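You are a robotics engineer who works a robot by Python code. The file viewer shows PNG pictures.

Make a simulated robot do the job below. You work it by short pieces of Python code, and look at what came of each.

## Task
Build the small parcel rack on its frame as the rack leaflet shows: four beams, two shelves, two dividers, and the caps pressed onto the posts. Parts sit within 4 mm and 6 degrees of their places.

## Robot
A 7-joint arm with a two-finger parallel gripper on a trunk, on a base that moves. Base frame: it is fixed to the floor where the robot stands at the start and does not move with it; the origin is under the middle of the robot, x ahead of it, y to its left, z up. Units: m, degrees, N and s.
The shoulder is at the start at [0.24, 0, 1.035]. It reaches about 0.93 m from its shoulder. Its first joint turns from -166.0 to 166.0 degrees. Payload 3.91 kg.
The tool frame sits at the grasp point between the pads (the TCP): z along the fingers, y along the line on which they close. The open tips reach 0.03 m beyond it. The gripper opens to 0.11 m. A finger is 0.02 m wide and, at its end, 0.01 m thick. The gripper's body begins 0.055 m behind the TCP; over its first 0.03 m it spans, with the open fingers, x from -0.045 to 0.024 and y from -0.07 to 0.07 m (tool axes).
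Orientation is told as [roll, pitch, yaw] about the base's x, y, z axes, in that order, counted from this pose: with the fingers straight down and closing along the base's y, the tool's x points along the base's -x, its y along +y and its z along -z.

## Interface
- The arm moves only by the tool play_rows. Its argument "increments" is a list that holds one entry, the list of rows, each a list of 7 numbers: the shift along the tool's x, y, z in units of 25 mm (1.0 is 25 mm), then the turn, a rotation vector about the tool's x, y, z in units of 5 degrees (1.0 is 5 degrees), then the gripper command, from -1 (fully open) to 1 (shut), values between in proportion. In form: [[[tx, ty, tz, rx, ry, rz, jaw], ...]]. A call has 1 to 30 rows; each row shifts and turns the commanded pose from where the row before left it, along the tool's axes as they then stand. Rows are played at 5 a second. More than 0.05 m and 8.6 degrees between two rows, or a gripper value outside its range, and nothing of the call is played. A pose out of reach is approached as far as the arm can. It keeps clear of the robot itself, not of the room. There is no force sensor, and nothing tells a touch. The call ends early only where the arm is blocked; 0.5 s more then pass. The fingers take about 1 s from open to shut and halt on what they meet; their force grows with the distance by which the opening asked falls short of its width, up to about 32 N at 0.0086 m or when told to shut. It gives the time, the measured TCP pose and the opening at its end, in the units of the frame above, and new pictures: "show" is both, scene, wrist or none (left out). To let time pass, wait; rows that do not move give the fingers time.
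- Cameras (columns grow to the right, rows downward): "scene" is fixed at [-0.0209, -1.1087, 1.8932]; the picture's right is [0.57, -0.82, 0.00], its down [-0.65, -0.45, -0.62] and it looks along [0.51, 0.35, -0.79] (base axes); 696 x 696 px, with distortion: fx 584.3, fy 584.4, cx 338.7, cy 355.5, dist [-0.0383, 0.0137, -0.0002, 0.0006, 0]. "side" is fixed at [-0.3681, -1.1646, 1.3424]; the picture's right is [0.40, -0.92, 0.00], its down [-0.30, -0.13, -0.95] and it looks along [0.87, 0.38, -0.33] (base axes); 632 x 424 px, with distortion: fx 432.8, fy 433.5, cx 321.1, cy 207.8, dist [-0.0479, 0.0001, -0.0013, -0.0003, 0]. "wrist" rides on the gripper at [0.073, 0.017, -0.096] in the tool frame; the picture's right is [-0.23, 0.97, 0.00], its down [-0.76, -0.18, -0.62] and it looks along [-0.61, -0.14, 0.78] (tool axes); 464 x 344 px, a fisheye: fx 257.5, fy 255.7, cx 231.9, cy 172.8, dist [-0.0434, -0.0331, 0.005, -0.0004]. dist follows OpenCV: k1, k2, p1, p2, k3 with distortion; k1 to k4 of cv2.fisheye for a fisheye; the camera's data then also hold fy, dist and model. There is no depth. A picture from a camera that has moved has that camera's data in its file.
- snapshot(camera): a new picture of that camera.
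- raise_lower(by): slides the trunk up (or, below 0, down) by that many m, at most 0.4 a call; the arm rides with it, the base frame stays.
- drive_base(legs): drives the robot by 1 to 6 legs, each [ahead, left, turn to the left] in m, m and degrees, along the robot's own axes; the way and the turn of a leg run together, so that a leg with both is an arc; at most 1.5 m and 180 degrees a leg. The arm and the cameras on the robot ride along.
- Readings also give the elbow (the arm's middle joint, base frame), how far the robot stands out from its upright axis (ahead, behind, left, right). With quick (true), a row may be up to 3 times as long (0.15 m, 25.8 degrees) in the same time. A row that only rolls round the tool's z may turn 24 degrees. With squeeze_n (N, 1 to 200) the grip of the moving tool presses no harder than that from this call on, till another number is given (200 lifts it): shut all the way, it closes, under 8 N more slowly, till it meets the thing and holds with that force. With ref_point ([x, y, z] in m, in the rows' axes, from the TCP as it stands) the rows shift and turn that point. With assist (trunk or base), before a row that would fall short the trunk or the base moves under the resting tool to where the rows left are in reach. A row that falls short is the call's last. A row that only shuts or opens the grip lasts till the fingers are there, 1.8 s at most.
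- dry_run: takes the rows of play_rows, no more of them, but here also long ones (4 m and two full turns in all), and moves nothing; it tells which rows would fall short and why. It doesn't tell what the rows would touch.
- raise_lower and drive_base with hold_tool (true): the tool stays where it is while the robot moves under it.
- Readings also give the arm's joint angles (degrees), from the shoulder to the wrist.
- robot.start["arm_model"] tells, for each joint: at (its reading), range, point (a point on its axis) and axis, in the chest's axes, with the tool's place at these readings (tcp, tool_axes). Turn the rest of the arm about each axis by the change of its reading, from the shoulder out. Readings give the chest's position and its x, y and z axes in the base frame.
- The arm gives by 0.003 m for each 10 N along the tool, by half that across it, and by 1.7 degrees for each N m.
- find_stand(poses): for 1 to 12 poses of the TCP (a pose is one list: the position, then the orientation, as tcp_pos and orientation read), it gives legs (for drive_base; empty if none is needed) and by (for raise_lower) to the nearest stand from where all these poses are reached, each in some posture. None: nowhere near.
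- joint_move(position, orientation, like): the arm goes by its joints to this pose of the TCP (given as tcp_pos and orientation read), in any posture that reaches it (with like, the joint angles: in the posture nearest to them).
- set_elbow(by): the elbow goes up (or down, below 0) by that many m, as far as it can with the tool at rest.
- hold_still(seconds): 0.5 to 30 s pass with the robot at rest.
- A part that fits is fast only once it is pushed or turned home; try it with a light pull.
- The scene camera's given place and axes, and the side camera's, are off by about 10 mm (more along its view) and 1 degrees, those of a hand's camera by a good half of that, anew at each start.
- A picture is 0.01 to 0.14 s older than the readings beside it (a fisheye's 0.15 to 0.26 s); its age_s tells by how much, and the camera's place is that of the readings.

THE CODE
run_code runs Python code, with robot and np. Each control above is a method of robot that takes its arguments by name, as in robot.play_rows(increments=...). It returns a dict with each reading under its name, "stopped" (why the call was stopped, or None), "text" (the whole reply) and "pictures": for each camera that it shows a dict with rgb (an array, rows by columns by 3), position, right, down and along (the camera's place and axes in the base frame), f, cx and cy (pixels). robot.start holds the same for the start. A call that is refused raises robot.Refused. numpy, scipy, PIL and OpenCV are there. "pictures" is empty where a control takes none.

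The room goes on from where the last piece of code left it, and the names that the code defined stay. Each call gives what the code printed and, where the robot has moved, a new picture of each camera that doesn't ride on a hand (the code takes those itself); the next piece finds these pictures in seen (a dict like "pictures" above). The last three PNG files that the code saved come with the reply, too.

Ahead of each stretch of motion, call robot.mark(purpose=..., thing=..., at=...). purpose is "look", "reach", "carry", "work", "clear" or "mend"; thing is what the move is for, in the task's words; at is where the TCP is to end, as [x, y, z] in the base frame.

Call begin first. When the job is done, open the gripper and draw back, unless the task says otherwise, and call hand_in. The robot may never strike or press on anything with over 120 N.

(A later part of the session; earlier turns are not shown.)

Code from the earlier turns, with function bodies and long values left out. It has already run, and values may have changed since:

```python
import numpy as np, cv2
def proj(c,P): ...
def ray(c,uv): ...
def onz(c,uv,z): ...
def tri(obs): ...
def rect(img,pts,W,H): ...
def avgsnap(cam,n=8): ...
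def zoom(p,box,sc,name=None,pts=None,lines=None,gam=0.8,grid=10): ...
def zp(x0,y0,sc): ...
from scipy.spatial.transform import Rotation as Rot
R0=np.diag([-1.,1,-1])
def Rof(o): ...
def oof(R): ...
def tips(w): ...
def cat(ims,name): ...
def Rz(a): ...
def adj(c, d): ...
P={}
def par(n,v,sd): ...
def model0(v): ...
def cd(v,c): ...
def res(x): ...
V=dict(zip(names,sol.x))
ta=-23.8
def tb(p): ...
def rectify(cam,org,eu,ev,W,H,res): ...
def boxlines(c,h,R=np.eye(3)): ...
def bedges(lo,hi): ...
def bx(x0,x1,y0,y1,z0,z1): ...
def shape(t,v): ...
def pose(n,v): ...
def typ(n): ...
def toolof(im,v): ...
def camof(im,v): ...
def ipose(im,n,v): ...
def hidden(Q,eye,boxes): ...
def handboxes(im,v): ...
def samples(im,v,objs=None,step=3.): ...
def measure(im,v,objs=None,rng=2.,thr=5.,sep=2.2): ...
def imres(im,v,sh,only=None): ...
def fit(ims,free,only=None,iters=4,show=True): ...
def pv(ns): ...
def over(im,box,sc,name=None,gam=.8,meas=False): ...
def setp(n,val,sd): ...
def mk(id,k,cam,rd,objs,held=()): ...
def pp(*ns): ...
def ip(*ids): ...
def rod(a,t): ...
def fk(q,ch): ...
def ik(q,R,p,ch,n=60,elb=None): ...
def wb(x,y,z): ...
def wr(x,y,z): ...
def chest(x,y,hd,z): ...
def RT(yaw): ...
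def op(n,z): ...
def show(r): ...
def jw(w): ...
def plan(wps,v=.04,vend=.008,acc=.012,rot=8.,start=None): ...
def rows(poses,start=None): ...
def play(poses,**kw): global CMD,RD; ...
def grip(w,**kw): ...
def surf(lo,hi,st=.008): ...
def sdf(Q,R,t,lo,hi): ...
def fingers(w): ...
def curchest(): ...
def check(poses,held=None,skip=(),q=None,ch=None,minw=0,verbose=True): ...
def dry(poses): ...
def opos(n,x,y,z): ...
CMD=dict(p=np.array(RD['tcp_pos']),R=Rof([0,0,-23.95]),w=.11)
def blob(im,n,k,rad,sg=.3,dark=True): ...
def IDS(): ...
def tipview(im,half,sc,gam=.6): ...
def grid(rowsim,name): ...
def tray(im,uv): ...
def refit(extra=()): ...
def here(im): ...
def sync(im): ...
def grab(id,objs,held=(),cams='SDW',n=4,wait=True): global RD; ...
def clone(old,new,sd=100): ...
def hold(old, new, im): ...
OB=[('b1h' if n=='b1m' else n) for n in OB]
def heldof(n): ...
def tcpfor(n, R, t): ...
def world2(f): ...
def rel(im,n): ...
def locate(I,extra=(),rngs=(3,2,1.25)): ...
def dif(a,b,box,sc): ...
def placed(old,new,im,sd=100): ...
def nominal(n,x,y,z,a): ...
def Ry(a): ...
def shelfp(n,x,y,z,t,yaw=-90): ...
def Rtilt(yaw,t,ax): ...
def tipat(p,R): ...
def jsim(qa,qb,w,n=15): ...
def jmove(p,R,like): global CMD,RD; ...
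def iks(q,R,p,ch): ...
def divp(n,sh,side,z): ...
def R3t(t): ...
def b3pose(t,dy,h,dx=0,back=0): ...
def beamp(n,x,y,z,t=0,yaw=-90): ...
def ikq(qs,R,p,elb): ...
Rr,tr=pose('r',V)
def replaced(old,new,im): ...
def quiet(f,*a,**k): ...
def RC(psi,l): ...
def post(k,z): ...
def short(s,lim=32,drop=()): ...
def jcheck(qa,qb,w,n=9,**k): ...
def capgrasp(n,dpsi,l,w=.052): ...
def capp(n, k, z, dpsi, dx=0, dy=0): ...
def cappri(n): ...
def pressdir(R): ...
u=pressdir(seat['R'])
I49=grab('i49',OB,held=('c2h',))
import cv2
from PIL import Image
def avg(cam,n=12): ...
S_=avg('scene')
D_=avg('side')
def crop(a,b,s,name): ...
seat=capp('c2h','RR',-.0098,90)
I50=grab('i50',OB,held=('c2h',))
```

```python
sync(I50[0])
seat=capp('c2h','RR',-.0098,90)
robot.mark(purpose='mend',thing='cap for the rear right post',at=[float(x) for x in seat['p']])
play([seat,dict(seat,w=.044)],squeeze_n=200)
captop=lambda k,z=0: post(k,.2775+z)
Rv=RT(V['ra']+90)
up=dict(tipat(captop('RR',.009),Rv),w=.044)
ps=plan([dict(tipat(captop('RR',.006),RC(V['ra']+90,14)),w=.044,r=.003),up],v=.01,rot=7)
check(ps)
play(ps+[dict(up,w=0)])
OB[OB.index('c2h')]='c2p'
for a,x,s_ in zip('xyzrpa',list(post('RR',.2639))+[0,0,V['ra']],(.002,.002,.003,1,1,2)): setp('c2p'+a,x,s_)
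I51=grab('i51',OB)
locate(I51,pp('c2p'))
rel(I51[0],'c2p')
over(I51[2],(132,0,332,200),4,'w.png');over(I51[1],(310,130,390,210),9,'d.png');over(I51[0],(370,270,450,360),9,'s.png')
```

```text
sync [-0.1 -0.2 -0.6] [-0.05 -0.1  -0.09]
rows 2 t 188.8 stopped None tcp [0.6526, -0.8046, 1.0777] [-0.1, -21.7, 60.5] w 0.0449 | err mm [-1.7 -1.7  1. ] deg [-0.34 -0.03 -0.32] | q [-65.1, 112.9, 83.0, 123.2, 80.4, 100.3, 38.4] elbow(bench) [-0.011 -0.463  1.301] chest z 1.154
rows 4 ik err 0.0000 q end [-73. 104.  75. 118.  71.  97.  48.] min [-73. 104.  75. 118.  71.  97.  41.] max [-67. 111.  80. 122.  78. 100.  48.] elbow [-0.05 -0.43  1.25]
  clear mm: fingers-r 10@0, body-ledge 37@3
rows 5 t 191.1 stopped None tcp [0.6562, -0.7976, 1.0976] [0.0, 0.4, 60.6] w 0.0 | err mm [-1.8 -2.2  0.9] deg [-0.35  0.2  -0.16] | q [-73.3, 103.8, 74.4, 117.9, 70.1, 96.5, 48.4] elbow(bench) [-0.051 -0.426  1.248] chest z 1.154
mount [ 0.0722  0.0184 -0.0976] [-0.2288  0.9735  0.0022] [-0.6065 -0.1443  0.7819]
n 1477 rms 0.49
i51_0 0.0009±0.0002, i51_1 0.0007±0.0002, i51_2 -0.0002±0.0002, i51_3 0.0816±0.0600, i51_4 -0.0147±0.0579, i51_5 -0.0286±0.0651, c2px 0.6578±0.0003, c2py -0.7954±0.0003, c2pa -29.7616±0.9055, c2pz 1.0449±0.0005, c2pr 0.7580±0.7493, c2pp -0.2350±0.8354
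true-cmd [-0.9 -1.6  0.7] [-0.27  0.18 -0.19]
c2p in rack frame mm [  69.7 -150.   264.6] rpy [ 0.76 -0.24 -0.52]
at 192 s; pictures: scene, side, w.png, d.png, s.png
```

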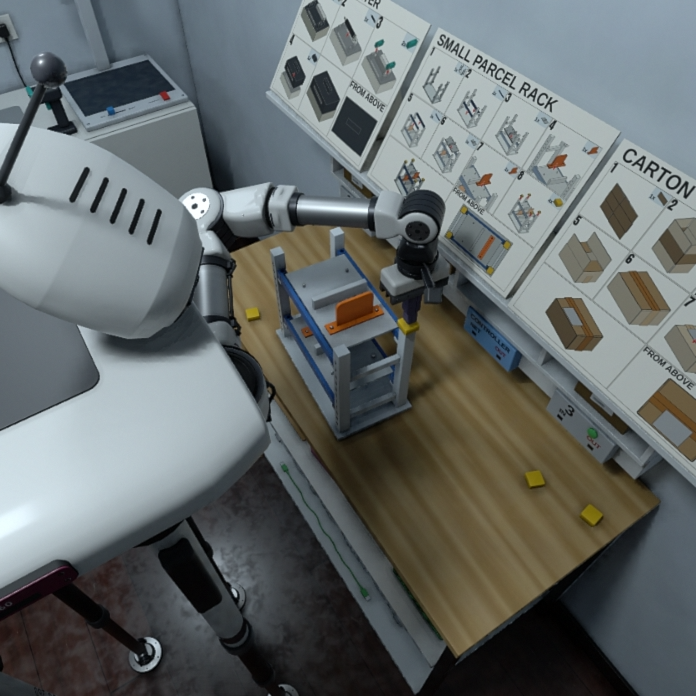

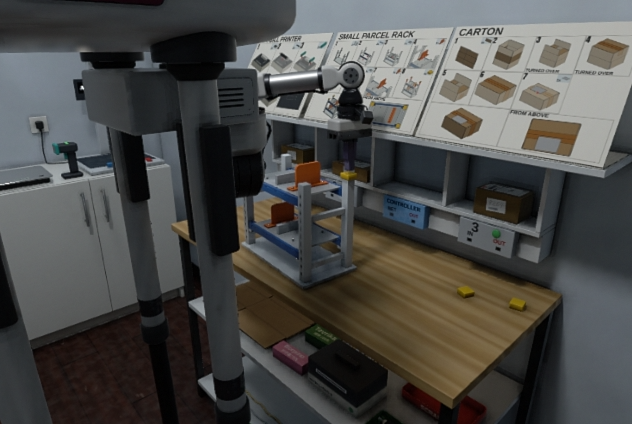

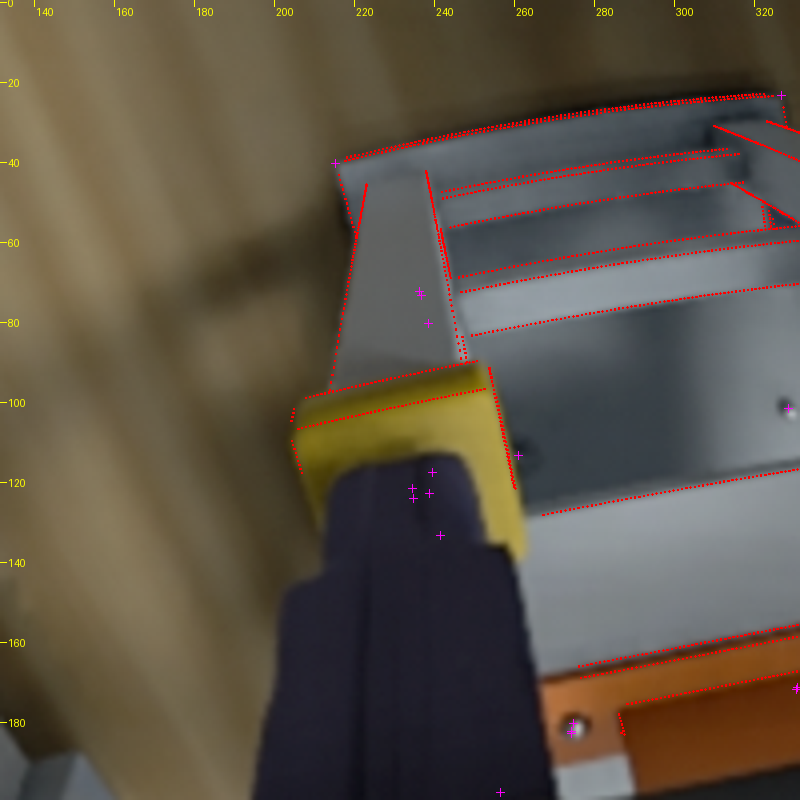

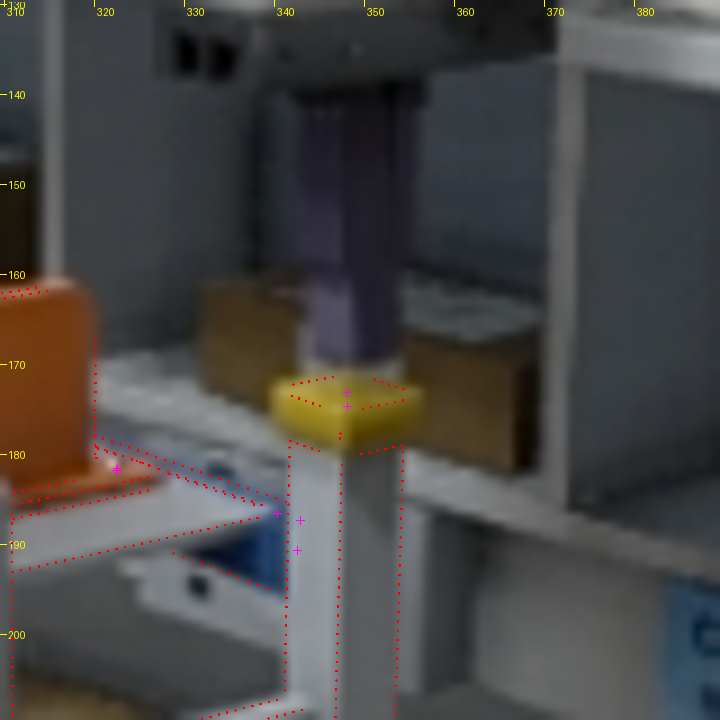

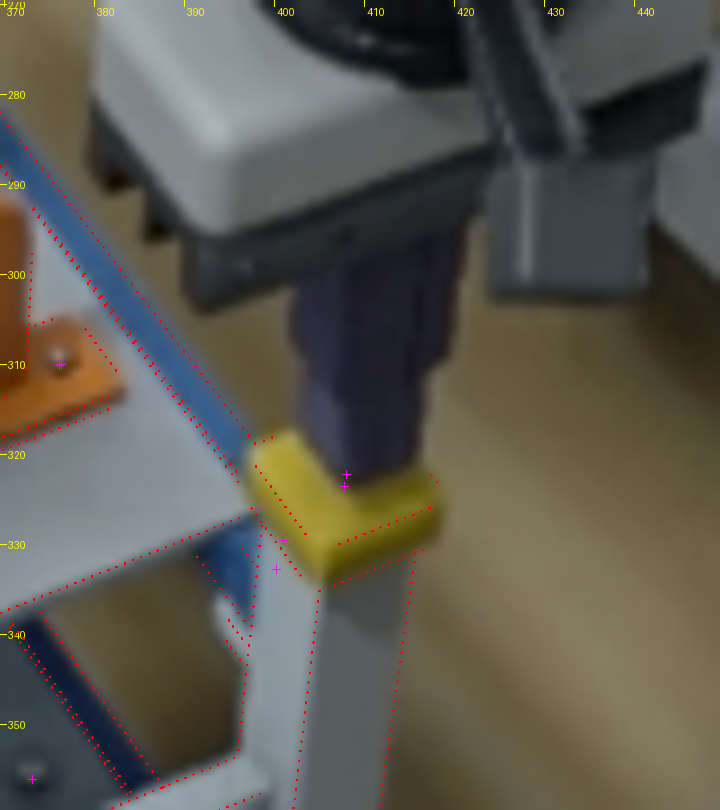

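```python
sync(I51[0])
ps=[dict(tipat(captop('RR',z),Rv),w=0) for z in (.004,0,-.005,-.010,-.015,-.018)]
play(ps)
I52=grab('i52',OB)
locate(I52,pp('c2p'))
rel(I52[0],'c2p')
Rt_,pt_=toolof(I52[0],V);print('tip',((Rr.T@(pt_+Rt_[:,2]*.03-tr))*1000).round(1))
over(I52[2],(132,0,332,200),4,'w.png');over(I52[1],(310,130,390,210),9,'d.png');over(I52[0],(370,270,450,360),9,'s.png')
```

```text
sync [-0.9 -1.6  0.7] [-0.27  0.18 -0.19]
rows 6 t 193.2 stopped None tcp [0.6579, -0.794, 1.0905] [-0.7, -0.1, 60.5] w 0.0 | err mm [-0.1  1.4 20.8] deg [-0.26 -0.66 -0.26] | q [-73.5, 103.1, 75.6, 118.5, 72.0, 95.6, 48.5] elbow(bench) [-0.05  -0.424  1.243] chest z 1.1547
t: 193.2
tcp_pos: [0.6579, -0.794, 1.0905]
orientation: [-0.7, -0.1, 60.5]
grip_width: 0.0
joint angles: [-73.5, 103.1, 75.6, 118.5, 72.0, 95.6, 48.5]
elbow: [0.5117, -0.4687, 1.2427]
joints allow a turn about the tool's z of: [120.0, -110.0]
trunk travel left (down, up): [-0.67, 0.012]
robot x, y, heading: [0.0401, -0.6194, -23.4]
stands out: [0.694, 0.34, 0.396, 0.34]
chest position: [0.1668, -0.6721, 1.1547]
chest axes: [[0.9173, -0.3982, 0.0031], [0.3982, 0.9173, 0.0003], [-0.003, 0.001, 1.0]]
mount [ 0.0733  0.0169 -0.0966] [-2.272e-01  9.738e-01 -3.000e-04] [-0.6068 -0.1414  0.7821]
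n 1471 rms 0.48
i52_0 0.0001±0.0002, i52_1 -0.0004±0.0002, i52_2 -0.0019±0.0002, i52_3 0.0735±0.0600, i52_4 0.0283±0.0582, i52_5 0.0845±0.0647, c2px 0.6577±0.0003, c2py -0.7956±0.0003, c2pa -29.4305±0.8074, c2pz 1.0448±0.0005, c2pr 0.6595±0.7533, c2pp -0.0345±0.8498
true-cmd [-0.   1.  18.9] [-0.18 -0.63 -0.17]
c2p in rack frame mm [  69.7 -150.2  264.6] rpy [ 0.66 -0.03 -0.19]
tip [  69.7 -148.9  278.4]
at 194 s; pictures: scene, side, w.png, d.png, s.png
```

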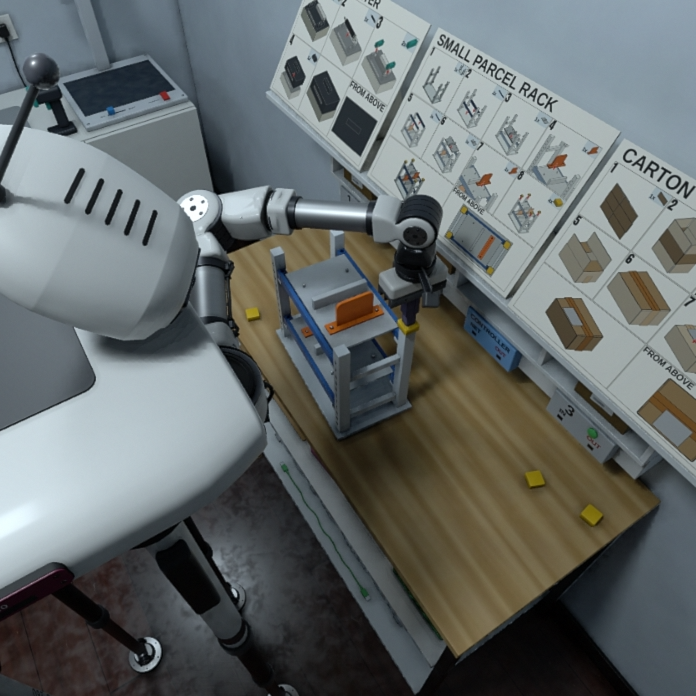

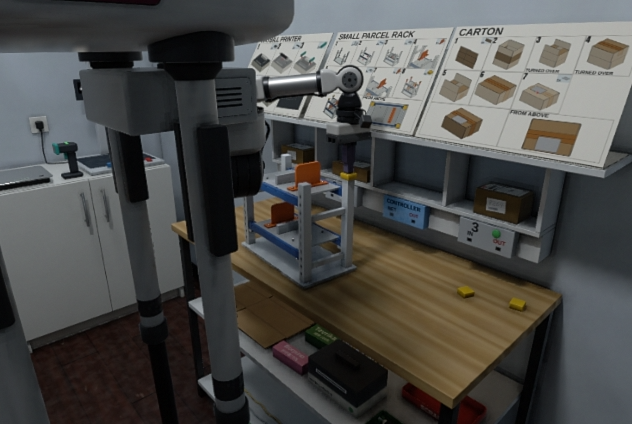

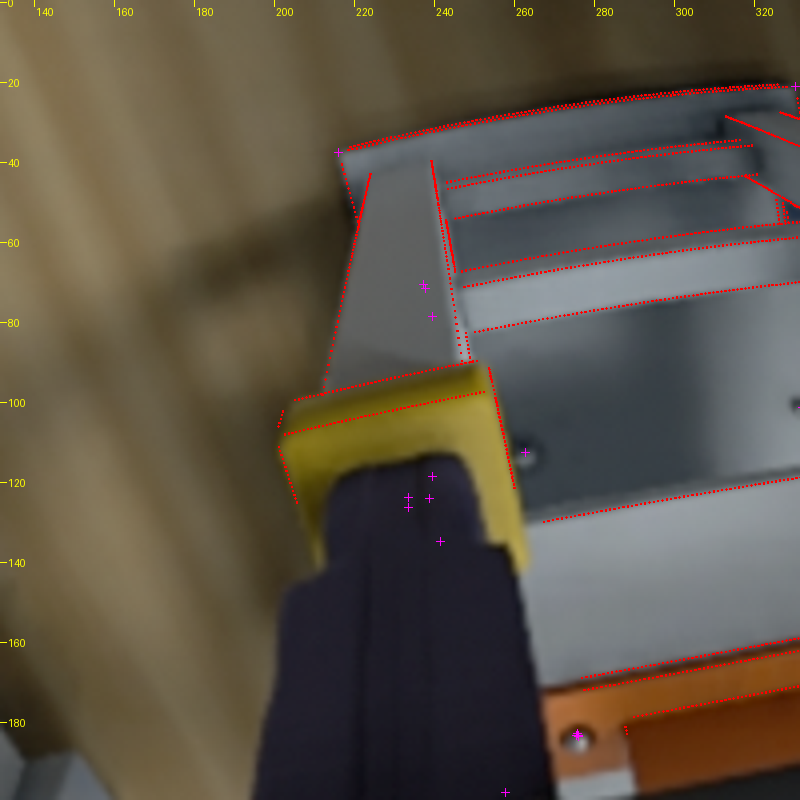

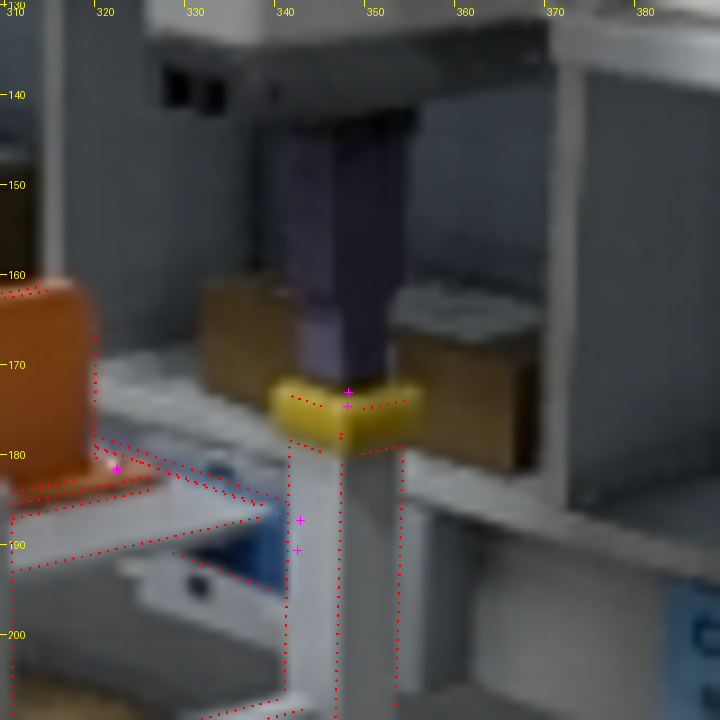

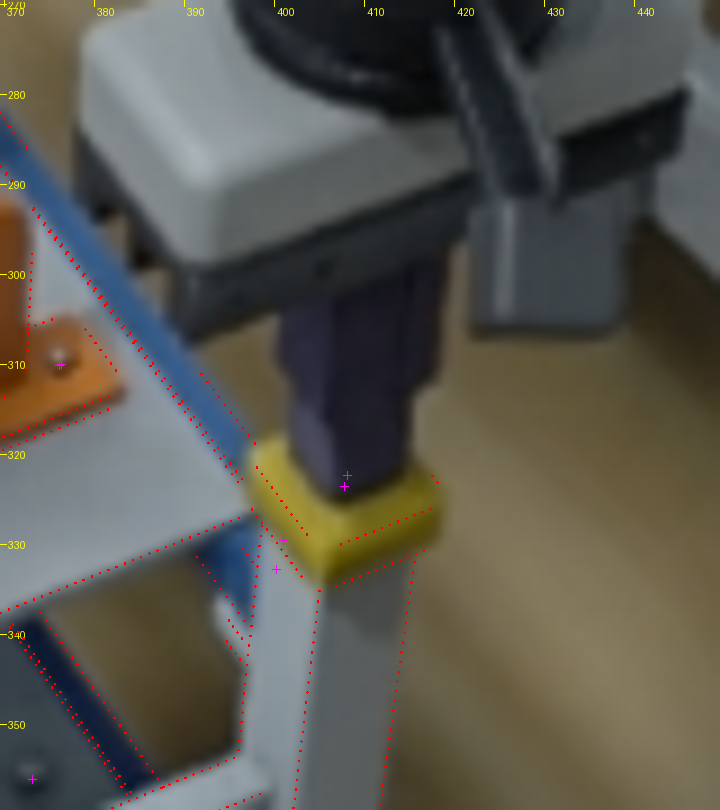

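```python
play([dict(tipat(captop('RR',z),Rv),w=0) for z in (-.008,.001,.005)]+[dict(tipat(captop('RR',.005),Rv),w=.044)])
play([dict(tipat(captop('RR',z),Rv),w=.044) for z in (-.002,-.008)])
play([dict(tipat(captop('RR',-.008),Rv),w=0)],squeeze_n=2.0)
play([dict(tipat(captop('RR',z),Rv),w=0) for z in (-.008,-.006,-.004)])
I53=grab('i53',OB)
P['c2pz'][1]=.01
locate(I53,pp('c2p'),rngs=(6,4,3,2,1.25))
rel(I53[0],'c2p')
Rt_,pt_=toolof(I53[0],V);print('tip',((Rr.T@(pt_+Rt_[:,2]*.03-tr))*1000).round(1))
over(I53[2],(132,0,332,200),4,'w.png');over(I53[1],(310,130,390,210),9,'d.png');over(I53[0],(370,270,450,360),9,'s.png')
```

```text
rows 4 t 195.2 stopped None tcp [0.6591, -0.7946, 1.0932] [0.0, 0.0, 60.4] w 0.0441 | err mm [1.1 0.8 0.5] deg [ 0.    0.   -0.36] | q [-73.5, 103.6, 75.0, 118.2, 70.9, 96.4, 48.5] elbow(bench) [-0.049 -0.428  1.249] chest z 1.1531
rows 2 t 195.9 stopped None tcp [0.6589, -0.7961, 1.0801] [0.1, -0.1, 60.5] w 0.0441 | err mm [ 0.9 -0.7  0.4] deg [ 0.14  0.04 -0.26] | q [-73.6, 102.8, 76.4, 119.0, 72.2, 95.4, 48.3] elbow(bench) [-0.05  -0.424  1.242] chest z 1.1531
rows 1 t 198.5 stopped None tcp [0.6588, -0.7961, 1.0799] [0.0, -0.1, 60.5] w 0.0313 | err mm [ 0.8 -0.7  0.2] deg [ 0.09 -0.05 -0.26] | q [-73.6, 102.7, 76.5, 119.0, 72.3, 95.4, 48.2] elbow(bench) [-0.05  -0.424  1.242] chest z 1.1531
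rows 3 t 199.4 stopped None tcp [0.6569, -0.7954, 1.0845] [0.1, -0.1, 60.5] w 0.0313 | err mm [-1.1 -0.   0.8] deg [ 0.14  0.04 -0.26] | q [-73.6, 103.0, 76.0, 118.8, 71.8, 95.7, 48.3] elbow(bench) [-0.049 -0.423  1.242] chest z 1.1531
mount [ 0.0719  0.0171 -0.0955] [-0.2281  0.9737 -0.001 ] [-0.6059 -0.141   0.7829]
n 1423 rms 0.46
i53_0 0.0009±0.0002, i53_1 0.0006±0.0002, i53_2 -0.0017±0.0001, i53_3 0.0641±0.0581, i53_4 0.0574±0.0575, i53_5 0.0512±0.0683, c2px 0.6574±0.0004, c2py -0.7943±0.0003, c2pa -28.4704±0.5946, c2pz 1.0482±0.0005, c2pr 0.2900±0.5905, c2pp 0.1614±0.8176
true-cmd [-0.2  0.5 -0.7] [ 0.15  0.01 -0.21]
c2p in rack frame mm [  68.8 -149.2  268. ] rpy [0.29 0.16 0.77]
tip [  69.4 -149.4  272.8]
at 200 s; pictures: scene, side, w.png, d.png, s.png
```

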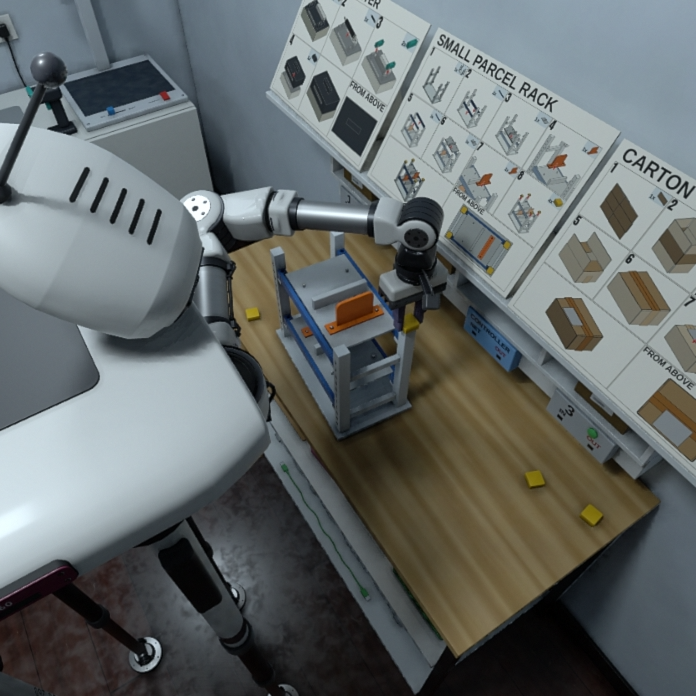

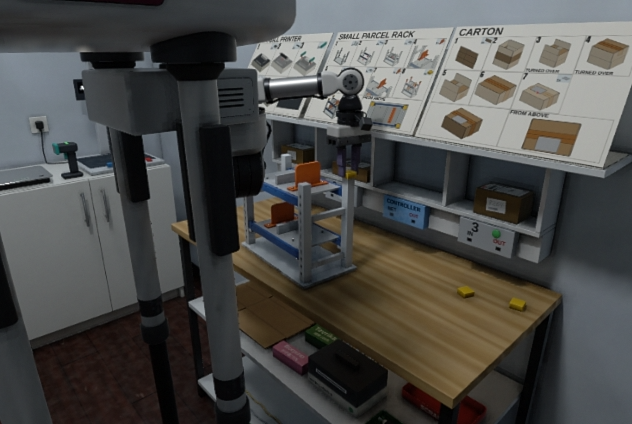

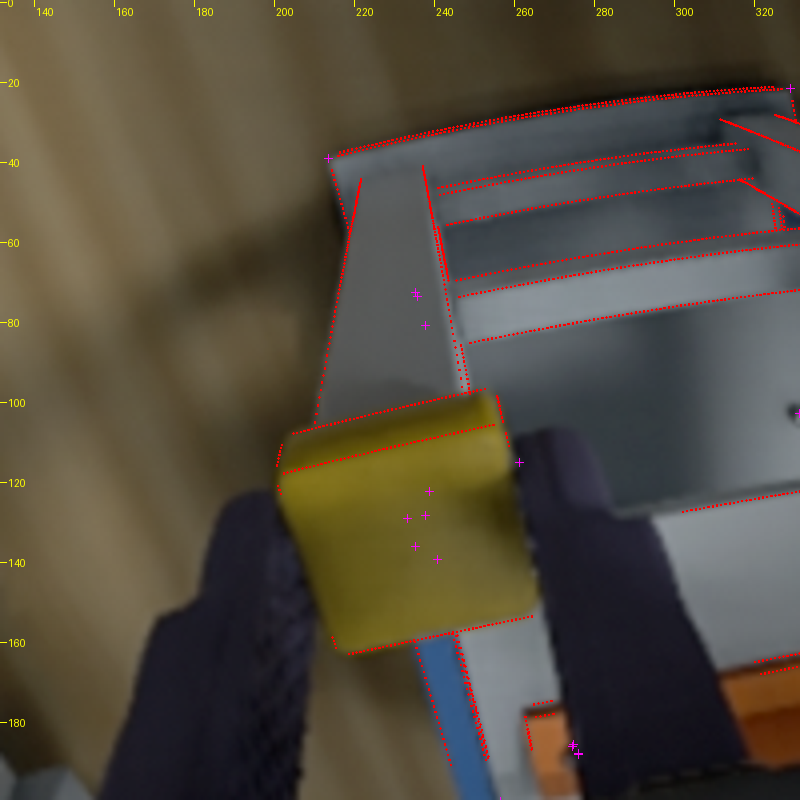

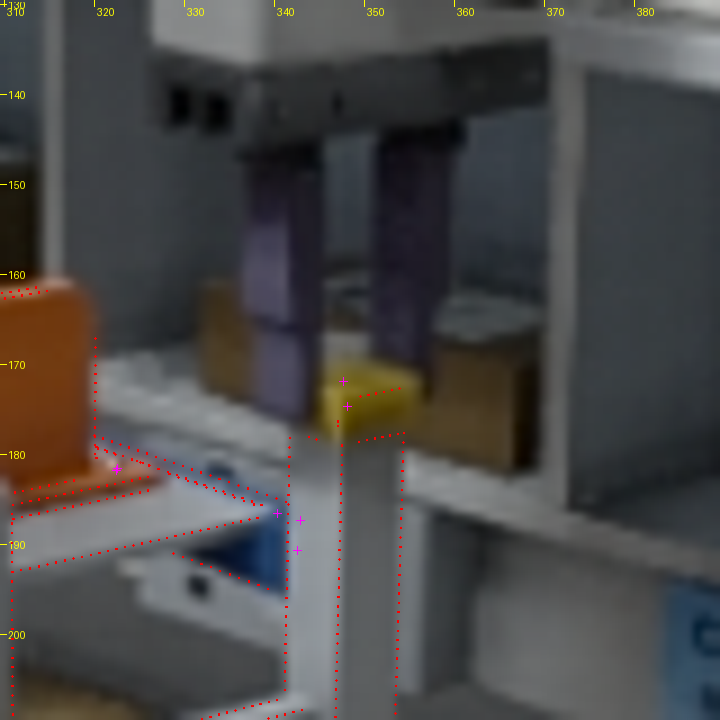

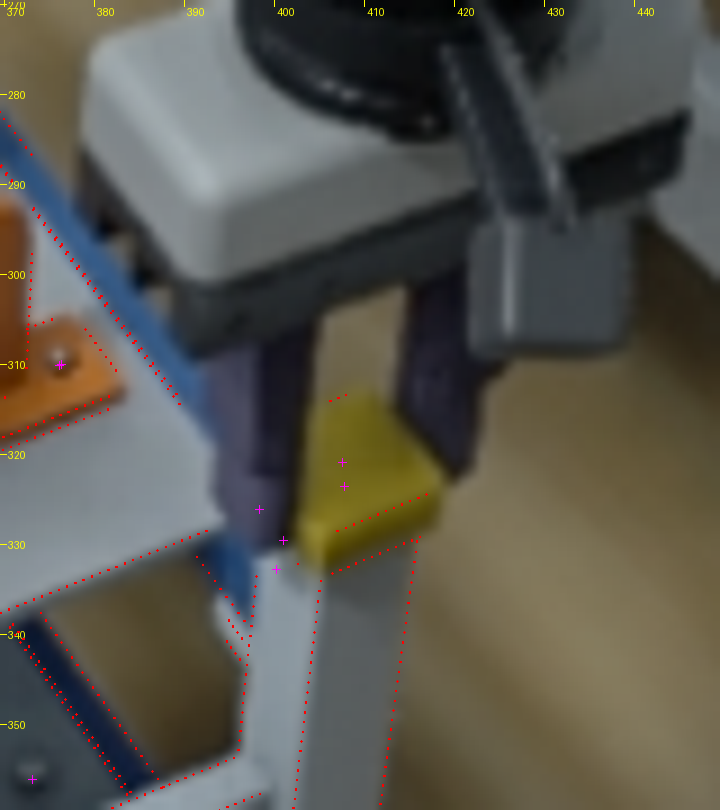

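```python
sync(I53[0])
for a,x,s_ in zip('xyzrpa',list(post('RR',.2642))+[0,0,V['ra']],(.001,.001,.001,.5,.5,1)): setp('c2p'+a,x,s_)
def presspose(k,R,h):
    # shut fingertips: their lowest edge h above the middle of the cap's top (h<0: overtravel, so that the force is upright)
    s=-R[2,0];e=R@[np.clip(s/.15,-1,1)*.008,0,.030]
    return dict(p=post(k,.278)-e+(np.array([0,0,h]) if h>=0 else -h*pressdir(R)),R=R,w=0)
def letgo_press(k,seat):
    R=seat['R'];up=presspose(k,R,.006)
    a=[dict(seat,w=0),dict(seat,w=.044)]
    b=[dict(up,p=seat['p']+(up['p']-seat['p'])*f,w=.044) for f in (.35,.75,1)]+[up]
    c=[presspose(k,R,h) for h in (.001,-.005,-.010,-.013,-.013,-.013,-.006,.002)]
    return a,b,c
seat=dict(CMD,p=CMD['p']+[0,0,-.0037]+Rr@[.0006,-.0004,0],R=Rv)
a_,b_,c_=letgo_press('RR',seat)
G=capgrasp('c3',180,-22);gR=G['R']
st=dict(c_[-1])
wps=[dict(p=st['p']+[0,0,.025],R=Rv,w=.01,r=.02),
     dict(p=wr(.085,-.27,.30),R=RC(85,-5),w=.052,r=.06),
     dict(p=G['p']+Rz(ta)@[-.045,.01,.125],R=gR,w=.052,r=.06),
     dict(G,p=G['p']+[0,0,.04],r=.02),
     G]
ps=plan(wps,start=st,vend=.005);q=check(ps,skip=('c2p',))
for i in range(0,len(ps),2):
    q_,s=quiet(check,ps[:i+1]);q2,s=quiet(check,[ps[i]],q=q_);print(i,short(s,50))
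dry(a_+b_+c_);
```

```text
sync [-0.2  0.5 -0.7] [ 0.15  0.01 -0.21]
rows 16 ik err 0.0000 q end [-27.  91. 113. 104. 116.  56. -65.] min [-73.  91.  74. 104.  68.  56. -65.] max [-27. 107. 113. 122. 116.  97.  48.] elbow [ 0.15 -0.62  1.15]
  clear mm: fingers-bench 2@15, body-ledge 3@8, fingers-c3 10@15, elbow-d1p 19@15, forearm-r 21@15, fingers-r 22@0, body-leaflets 24@7, body-box 27@14, upper-d1p 29@15, body-cubby 32@13, forearm-d1p 36@15, wrist-ledge 37@7
0    fingers-c2p 18 fingers-r 22 body-ledge 37  [-0.05 -0.43  1.25]
2    body-ledge 37 fingers-c2p 37  [-0.02 -0.45  1.26]
4    body-ledge 29 body-leaflets 39  [ 0.02 -0.47  1.27]
6    body-ledge 21 body-leaflets 33  [ 0.05 -0.5   1.26]
8    body-ledge 3 body-leaflets 30 wrist-ledge 38  [ 0.09 -0.53  1.25]
10   [ 0.13 -0.58  1.23]
12    body-cubby 40  [ 0.15 -0.6   1.18]
14    fingers-bench 10 fingers-c3 10 forearm-c2p 19 elbow-d1p 23 forearm-r 25 body-box 27 upper-d1p 33 body-cubby 37 forearm-d1p 40  [ 0.15 -0.61  1.15]
dry: every row is in reach
at 200 s; pictures: scene, side
```

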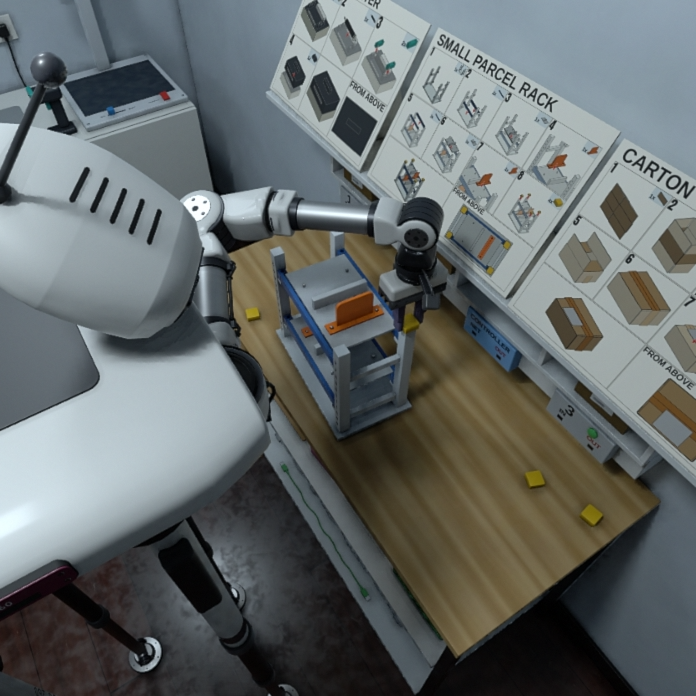

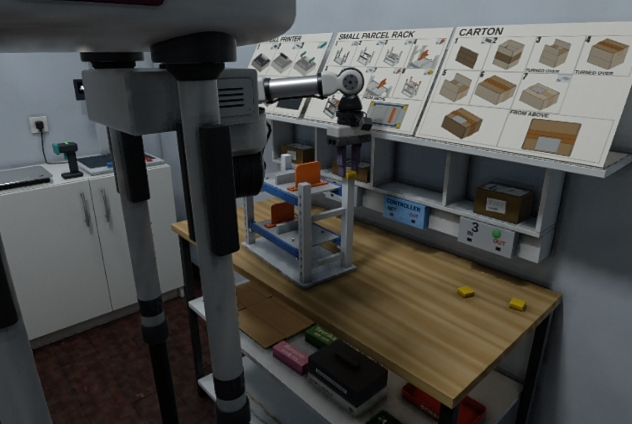

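```python
for n,opts,elbs in (('c3',[(90,12),(90,22),(180,-20),(0,12),(270,-20)],(1.13,1.16,1.20)),('c4',[(0,14),(0,18)],(1.12,1.15,1.19))):
  for dpsi,l in opts:
    for elb in elbs:
        T=capgrasp(n,dpsi,l);psi=V[n+'a']+dpsi
        q=ikq([-20,95,114,90,100,65,90-psi],T['R'],T['p'],elb)
        q,s=quiet(check,[T],q=q,skip=(n,))
        print(n,round(psi),l,elb,q.round(0).astype(int).tolist(),short(s,45,drop=('fingers-bench',)))
```

```text
c3 43 12 1.13 [-14, 88, 108, 85, 98, 81, 40]  body-box 15 elbow-c2p 18 elbow-r 24 upper-c2p 28 forearm-c2p 33 upper-r 34 body-cubby 36 fingers-box 39 forearm-r 39  [ 0.18 -0.7   1.13]
c3 43 12 1.16 [-12, 93, 115, 85, 92, 75, 40]  body-box 15 forearm-ledge 33 body-cubby 36 fingers-box 39  [ 0.18 -0.71  1.16]
c3 43 12 1.2 [-7, 101, 124, 85, 83, 67, 40]  body-box 15 forearm-ledge 22 body-cubby 36 fingers-box 39  [ 0.18 -0.73  1.2 ]
c3 43 22 1.13 [-9, 88, 111, 83, 103, 87, 36]  body-box 21 elbow-c2p 30 elbow-r 36 upper-c2p 40  [ 0.18 -0.73  1.13]
c3 43 22 1.16 [-6, 94, 117, 83, 96, 81, 35]  body-box 21  [ 0.18 -0.74  1.16]
c3 43 22 1.2 [-2, 101, 128, 83, 86, 73, 35]  body-box 21 forearm-ledge 33  [ 0.18 -0.77  1.2 ]
c3 133 -20 1.13 [-27, 88, 110, 102, 115, 60, -61]  elbow-d1p 3 forearm-c2p 4 forearm-r 10 upper-d1p 13 forearm-d1p 20 body-box 23 upper-r 31 elbow-c2p 33 body-cubby 35 elbow-r 40  [ 0.15 -0.61  1.13]
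c3 133 -20 1.16 [-25, 93, 115, 102, 112, 54, -64]  body-box 23 forearm-c2p 26 forearm-r 31 elbow-d1p 34 body-cubby 35  [ 0.16 -0.62  1.16]
c3 133 -20 1.2 [-21, 100, 122, 102, 108, 47, -67]  body-box 23 body-cubby 35  [ 0.16 -0.65  1.2 ]
c3 -47 12 1.13 [-24, 88, 108, 96, 104, 64, 127]  forearm-c2p 10 elbow-d1p 14 forearm-r 15 upper-d1p 24 elbow-c2p 25 upper-r 31 elbow-r 31 forearm-d1p 31 body-box 32 upper-c2p 35  [ 0.16 -0.63  1.13]
c3 -47 12 1.16 [-22, 93, 114, 96, 100, 59, 126]  body-box 32 forearm-c2p 34 forearm-r 39  [ 0.16 -0.64  1.16]
c3 -47 12 1.2 [-19, 100, 121, 96, 93, 51, 124]  body-box 32 forearm-ledge 38  [ 0.17 -0.66  1.2 ]
c3 223 -20 1.13 [-10, 88, 110, 83, 102, 86, -143]  body-box 16 body-cubby 25 elbow-c2p 27 elbow-r 33 upper-c2p 37  [ 0.18 -0.72  1.13]
c3 223 -20 1.16 [-7, 94, 117, 83, 96, 80, -144]  body-box 16 body-cubby 25  [ 0.18 -0.73  1.16]
c3 223 -20 1.2 [-3, 101, 127, 83, 86, 71, -144]  body-box 16 body-cubby 25 forearm-ledge 31  [ 0.18 -0.76  1.2 ]
c4 -15 14 1.12 [-1, 86, 107, 72, 103, 71, 96]  body-box 22 wrist-cubby 35  [ 0.18 -0.78  1.12]
c4 -15 14 1.15 [1, 92, 115, 72, 95, 65, 95]  body-box 22 wrist-cubby 35 forearm-ledge 36  [ 0.18 -0.79  1.15]
c4 -15 14 1.19 [6, 99, 128, 72, 83, 56, 95]  body-box 22 forearm-ledge 25 wrist-cubby 35  [ 0.17 -0.81  1.19]
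c4 -15 18 1.12 [-1, 86, 108, 75, 108, 71, 91]  body-box 28  [ 0.18 -0.77  1.12]
c4 -15 18 1.15 [1, 92, 115, 75, 101, 65, 90]  body-box 28  [ 0.18 -0.78  1.15]
c4 -15 18 1.19 [5, 99, 127, 75, 90, 56, 89]  body-box 28 forearm-ledge 33  [ 0.17 -0.81  1.19]
at 200 s; pictures: none, as the robot has not moved
```

```python
G=capgrasp('c3',90,22);gR=G['R'];gb=tb(G['p']);print(gb, tb(st['p']))
wps=[dict(p=st['p']+[0,0,.022],R=Rv,w=.0,r=.02),
     dict(p=wb(.205,-.78,1.08),R=RC(55,8),w=.052,r=.06),
     dict(p=wb(.235,gb[1]+.02,.885),R=gR,w=.052,r=.06),
     dict(G,p=G['p']+[0,0,.04],r=.025),
     G]
ps=plan(wps,start=st,vend=.005);q=check(ps,skip=('c2p',))
def trace(ps,step=1,lim=45,q=None,**k):
    for i in range(len(ps)):
        q,s=quiet(check,[ps[i]],q=q,**k)
        if i%step==0 or i==len(ps)-1:
            t=short(s,lim)
            if not t.strip().startswith('['): print(i,t)
    return q
trace(ps)
dry(a_+b_+c_+ps[:14]);
```

```text
[ 0.33591279 -0.97144991  0.81354473] [ 0.21524975 -0.66396227  1.09022921]
rows 16 ik err 0.0000 q end [ -7.  91. 114.  83.  99.  84.  36.] min [-73.  91.  74.  83.  70.  84.  22.] max [ -7. 110. 114. 123.  99.  97.  48.] elbow [ 0.18 -0.73  1.15]
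  clear mm: fingers-bench 2@15, fingers-c3 10@15, body-box 21@14, fingers-r 21@0, forearm-ledge 31@12, body-cubby 35@13, body-ledge 37@0
0    fingers-c2p 17 fingers-r 21 body-ledge 37  [-0.05 -0.43  1.25]
1    fingers-c2p 19 fingers-r 25 body-ledge 39  [-0.03 -0.44  1.26]
2    fingers-c2p 38  [-0.01 -0.46  1.27]
12    forearm-ledge 31 fingers-c3 35  [ 0.18 -0.72  1.18]
13    fingers-c3 17 body-box 23 fingers-bench 28 forearm-ledge 33 body-cubby 35  [ 0.18 -0.73  1.16]
14    fingers-bench 10 fingers-c3 10 body-box 21 body-cubby 39  [ 0.18 -0.73  1.15]
15    fingers-bench 2 fingers-c3 10 body-box 21  [ 0.18 -0.73  1.15]
dry: every row is in reach
at 200 s; pictures: scene, side
```

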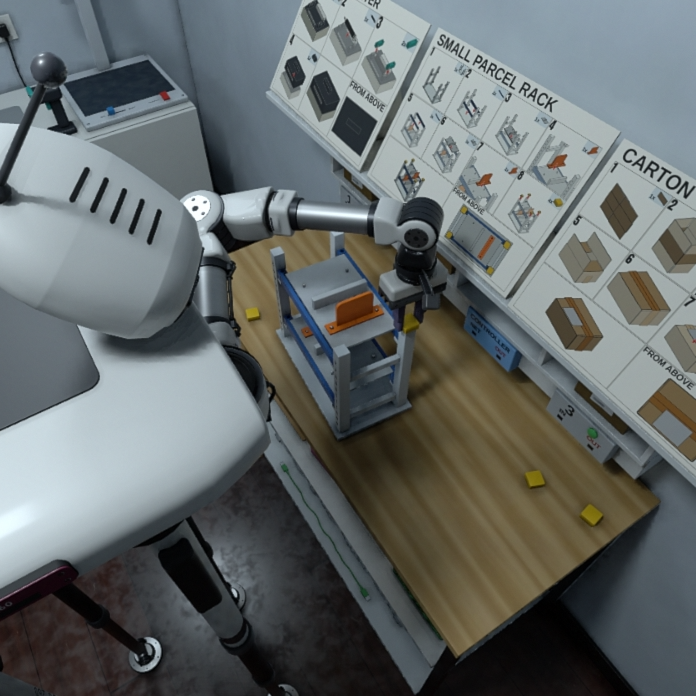

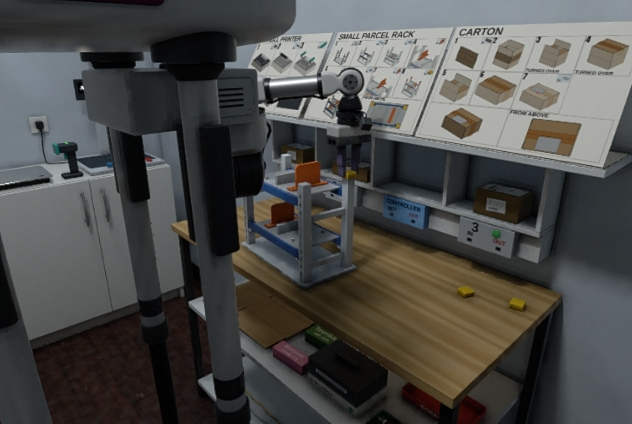

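```python
robot.mark(purpose='mend',thing='cap for the rear right post',at=[float(x) for x in seat['p']])
play(a_,squeeze_n=200)
robot.mark(purpose='work',thing='cap for the rear right post',at=[float(x) for x in presspose('RR',Rv,0)['p']])
play(b_+c_)
G['p']=G['p']+[0,0,.001]
wps[-1]=G
ps=plan(wps,vend=.005)
robot.mark(purpose='reach',thing='cap for the front right post',at=[float(x) for x in G['p']])
play(ps)
I54=grab('i54',OB)
locate(I54,['c3x','c3y','c3a'])
over(I54[2],(0,0,464,344),2,'w.png');over(I54[0],(300,230,640,560),3,'s.png');over(I54[1],(290,100,550,330),4,'d.png')
```

```text
rows 2 t 200.8 stopped None tcp [0.6577, -0.7958, 1.0806] [-0.1, 0.1, 60.9] w 0.0446 | err mm [-0.4 -0.3  1.2] deg [-0.14 -0.04  0.14] | q [-73.7, 102.7, 76.3, 119.1, 72.2, 95.2, 47.9] elbow(bench) [-0.051 -0.424  1.242] chest z 1.1531
rows 12 t 204.6 stopped None tcp [0.6587, -0.7948, 1.0912] [-0.1, 0.1, 60.8] w 0.0004 | err mm [0.7 0.6 1. ] deg [-0.14 -0.04  0.04] | q [-73.5, 103.5, 75.1, 118.3, 71.1, 96.1, 48.2] elbow(bench) [-0.049 -0.425  1.246] chest z 1.1529
rows 16 t 208.2 stopped None tcp [0.6444, -1.1269, 0.8176] [-0.3, -21.9, 43.3] w 0.0524 | err mm [ 0.1 -1.5  3.1] deg [-0.27 -0.12  0.07] | q [-7.1, 91.8, 114.2, 82.9, 98.8, 83.6, 35.4] elbow(bench) [ 0.182 -0.732  1.153] chest z 1.1531
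mount [ 0.072   0.0189 -0.0974] [-0.2286  0.9736  0.0013] [-0.6071 -0.1435  0.7815]
n 848 rms 0.53
i54_0 -0.0011±0.0004, i54_1 0.0004±0.0002, i54_2 -0.0006±0.0004, i54_3 0.0854±0.1084, i54_4 0.0059±0.1182, i54_5 -0.0358±0.1124, c3x 0.6503±0.0004, c3y -1.1204±0.0004, c3a -46.6204±1.2032
true-cmd [-0.6 -1.1  2.6] [-0.19 -0.11  0.03]
at 209 s; pictures: scene, side, w.png, s.png, d.png
```

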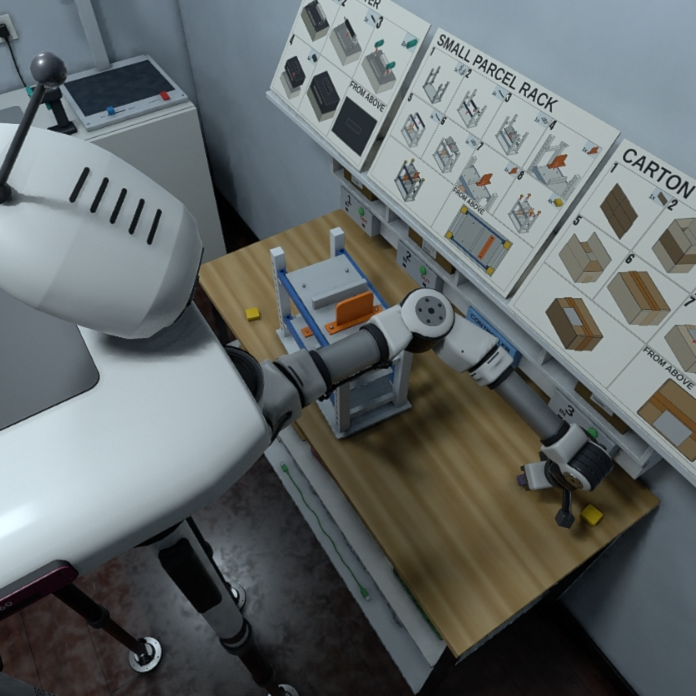

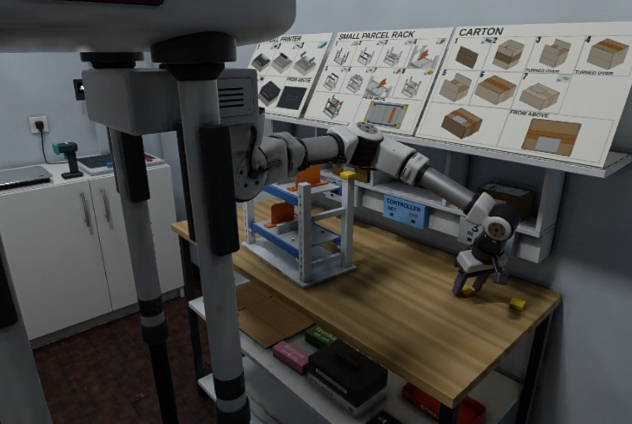

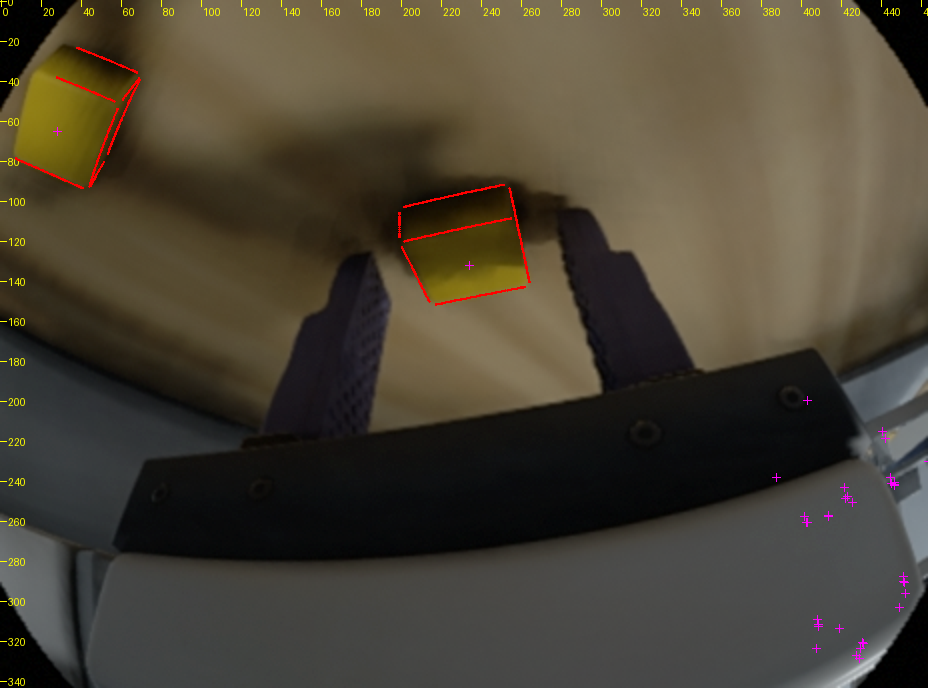

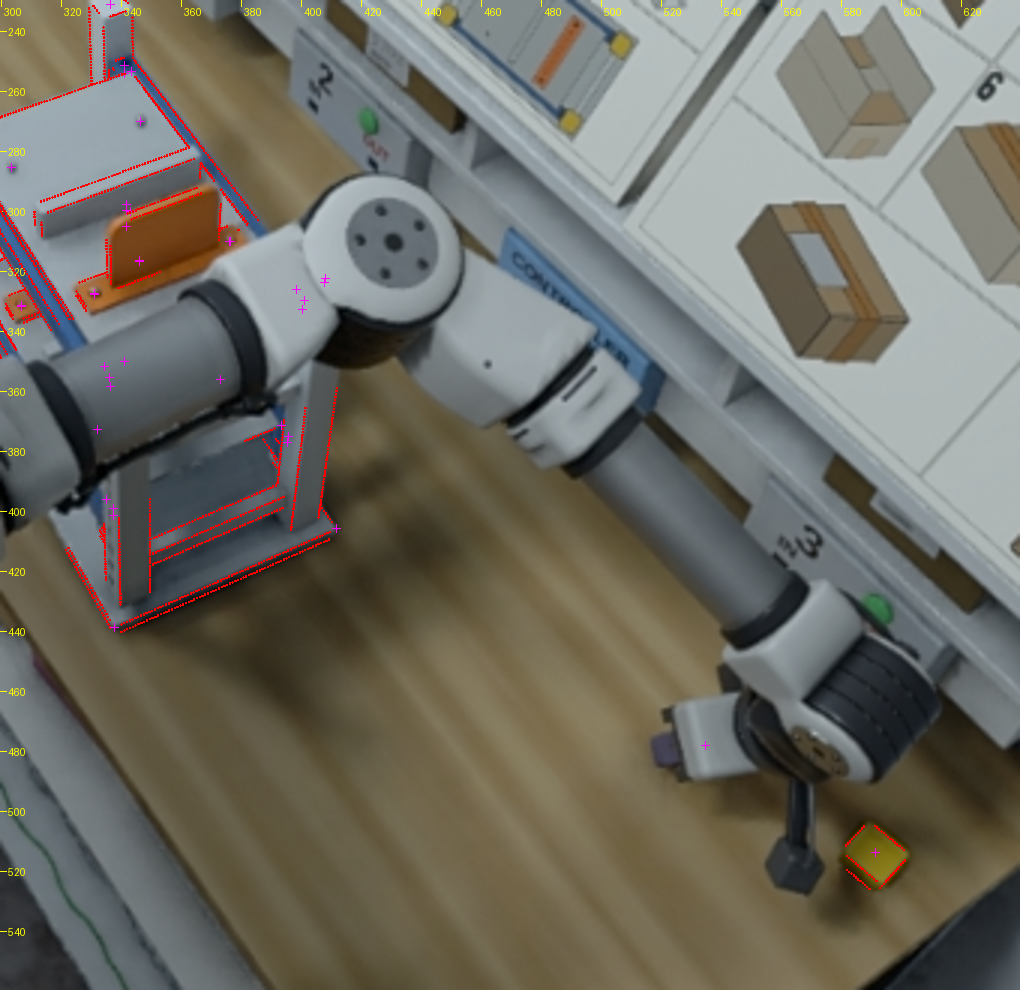

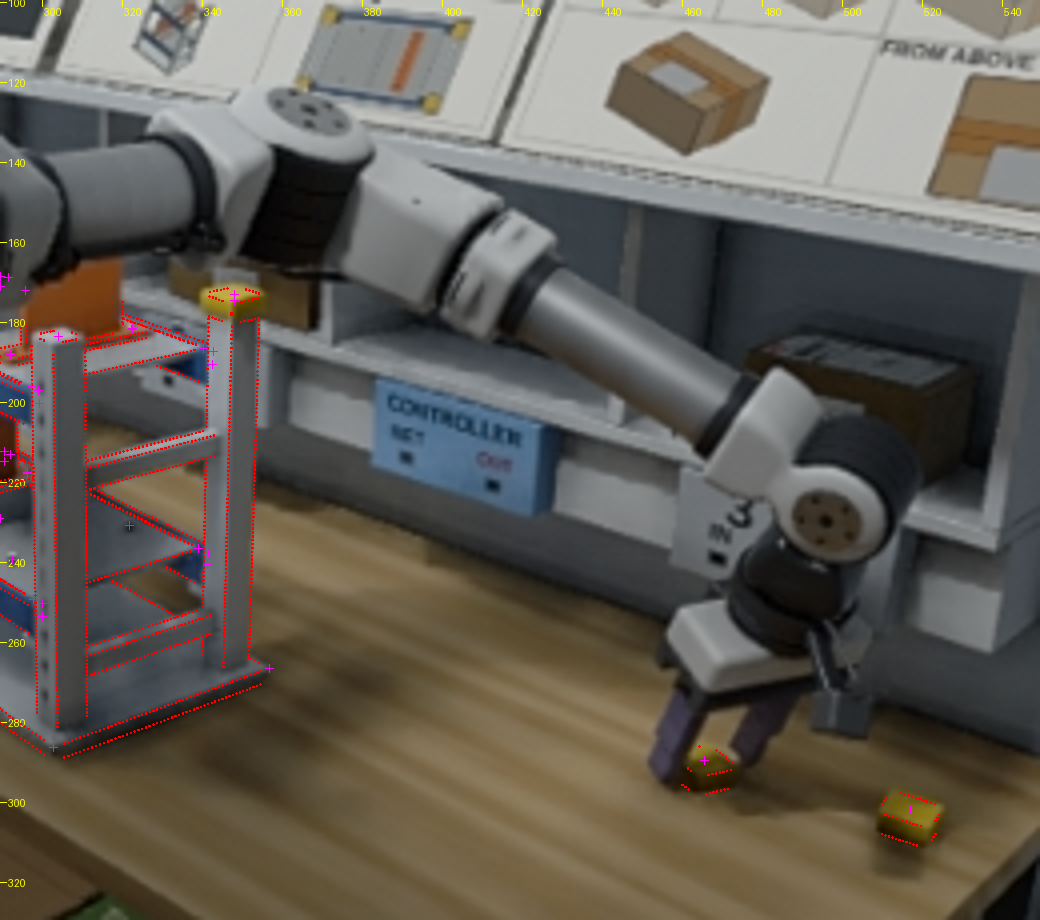

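```python
sync(I54[2])
G=capgrasp('c3',90,22);G['p']=G['p']+[0,0,.0005]
play([G,dict(G,w=0)])
def holdcmd(old,new):
    R,t=pose(old,V);Rh=CMD['R']@R0;R=Rh.T@R;t=Rh.T@(t-CMD['p']);e=Rot.from_matrix(R).as_euler('xyz',degrees=True)
    for a,x in zip('xyzrpa',list(t)+list(e)): setp(new+a,x,.002)
    OB[OB.index(old)]=new;cappri(new);P[new+'x'][1]=P[new+'z'][1]=.002
holdcmd('c3','c3h');pv(pp('c3h'))
p0=CMD['p'].copy();Rg=CMD['R'].copy();gb=tb(p0)
tg=capp('c3h','FR',.005,180);print(tb(tg['p']))
wps=[dict(p=p0+[0,0,.035],R=Rg,w=0,r=.025),
     dict(p=wb(.235,gb[1]+.02,.885),R=Rg,w=0,r=.06),
     dict(p=wb(.13,-.79,1.10),R=RC(120,22),w=0,r=.07),
     dict(p=tg['p']+[0,0,.032],R=tg['R'],w=0,r=.022),
     tg]
ps=plan(wps,vend=.005);check(ps,held=heldof('c3h'),minw=.031);trace(ps,held=heldof('c3h'),minw=.031);dry(ps)
```

```text
sync [-0.6 -1.1  2.6] [-0.19 -0.11  0.03]
rows 2 t 209.7 stopped None tcp [0.6444, -1.1278, 0.814] [0.2, -21.8, 43.5] w 0.0306 | err mm [ 0.2 -1.7 -0. ] deg [-0.    0.27  0.19] | q [-6.8, 91.4, 114.3, 82.0, 98.5, 83.8, 35.5] elbow(bench) [ 0.181 -0.736  1.146] chest z 1.1531
c3hx -0.0049±0.0000, c3hy 0.0000±0.0000, c3ha -90.0000±0.0000, c3hz -0.0345±0.0000, c3hr -22.0000±0.0000, c3hp 0.0000±0.0000
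[ 0.08453038 -0.65150621  1.09278668]
rows 20 ik err 0.0000 q end [-84. 112.  77. 128.  51. 103. -41.] min [-84.  93.  74.  84.  48.  85. -41.] max [ -8. 113. 113. 128.  98. 105.  35.] elbow [-0.11 -0.42  1.29]
  clear mm: held-r 5@19, fingers-r 8@19, held-bench 16@0, fingers-bench 18@0, body-box 21@0, forearm-ledge 31@1, body-cubby 35@0
0    held-bench 16 fingers-bench 18 body-box 21 body-cubby 35 forearm-ledge 38  [ 0.18 -0.73  1.16]
1    forearm-ledge 31 body-box 35 held-bench 39  [ 0.18 -0.72  1.17]
16    held-r 31 fingers-r 35  [-0.08 -0.44  1.3 ]
17    held-r 30 fingers-r 33  [-0.11 -0.43  1.3 ]
18    held-r 13 fingers-r 16  [-0.11 -0.42  1.3 ]
19    held-r 5 fingers-r 8  [-0.11 -0.42  1.29]
dry: every row is in reach
at 210 s; pictures: scene, side
```

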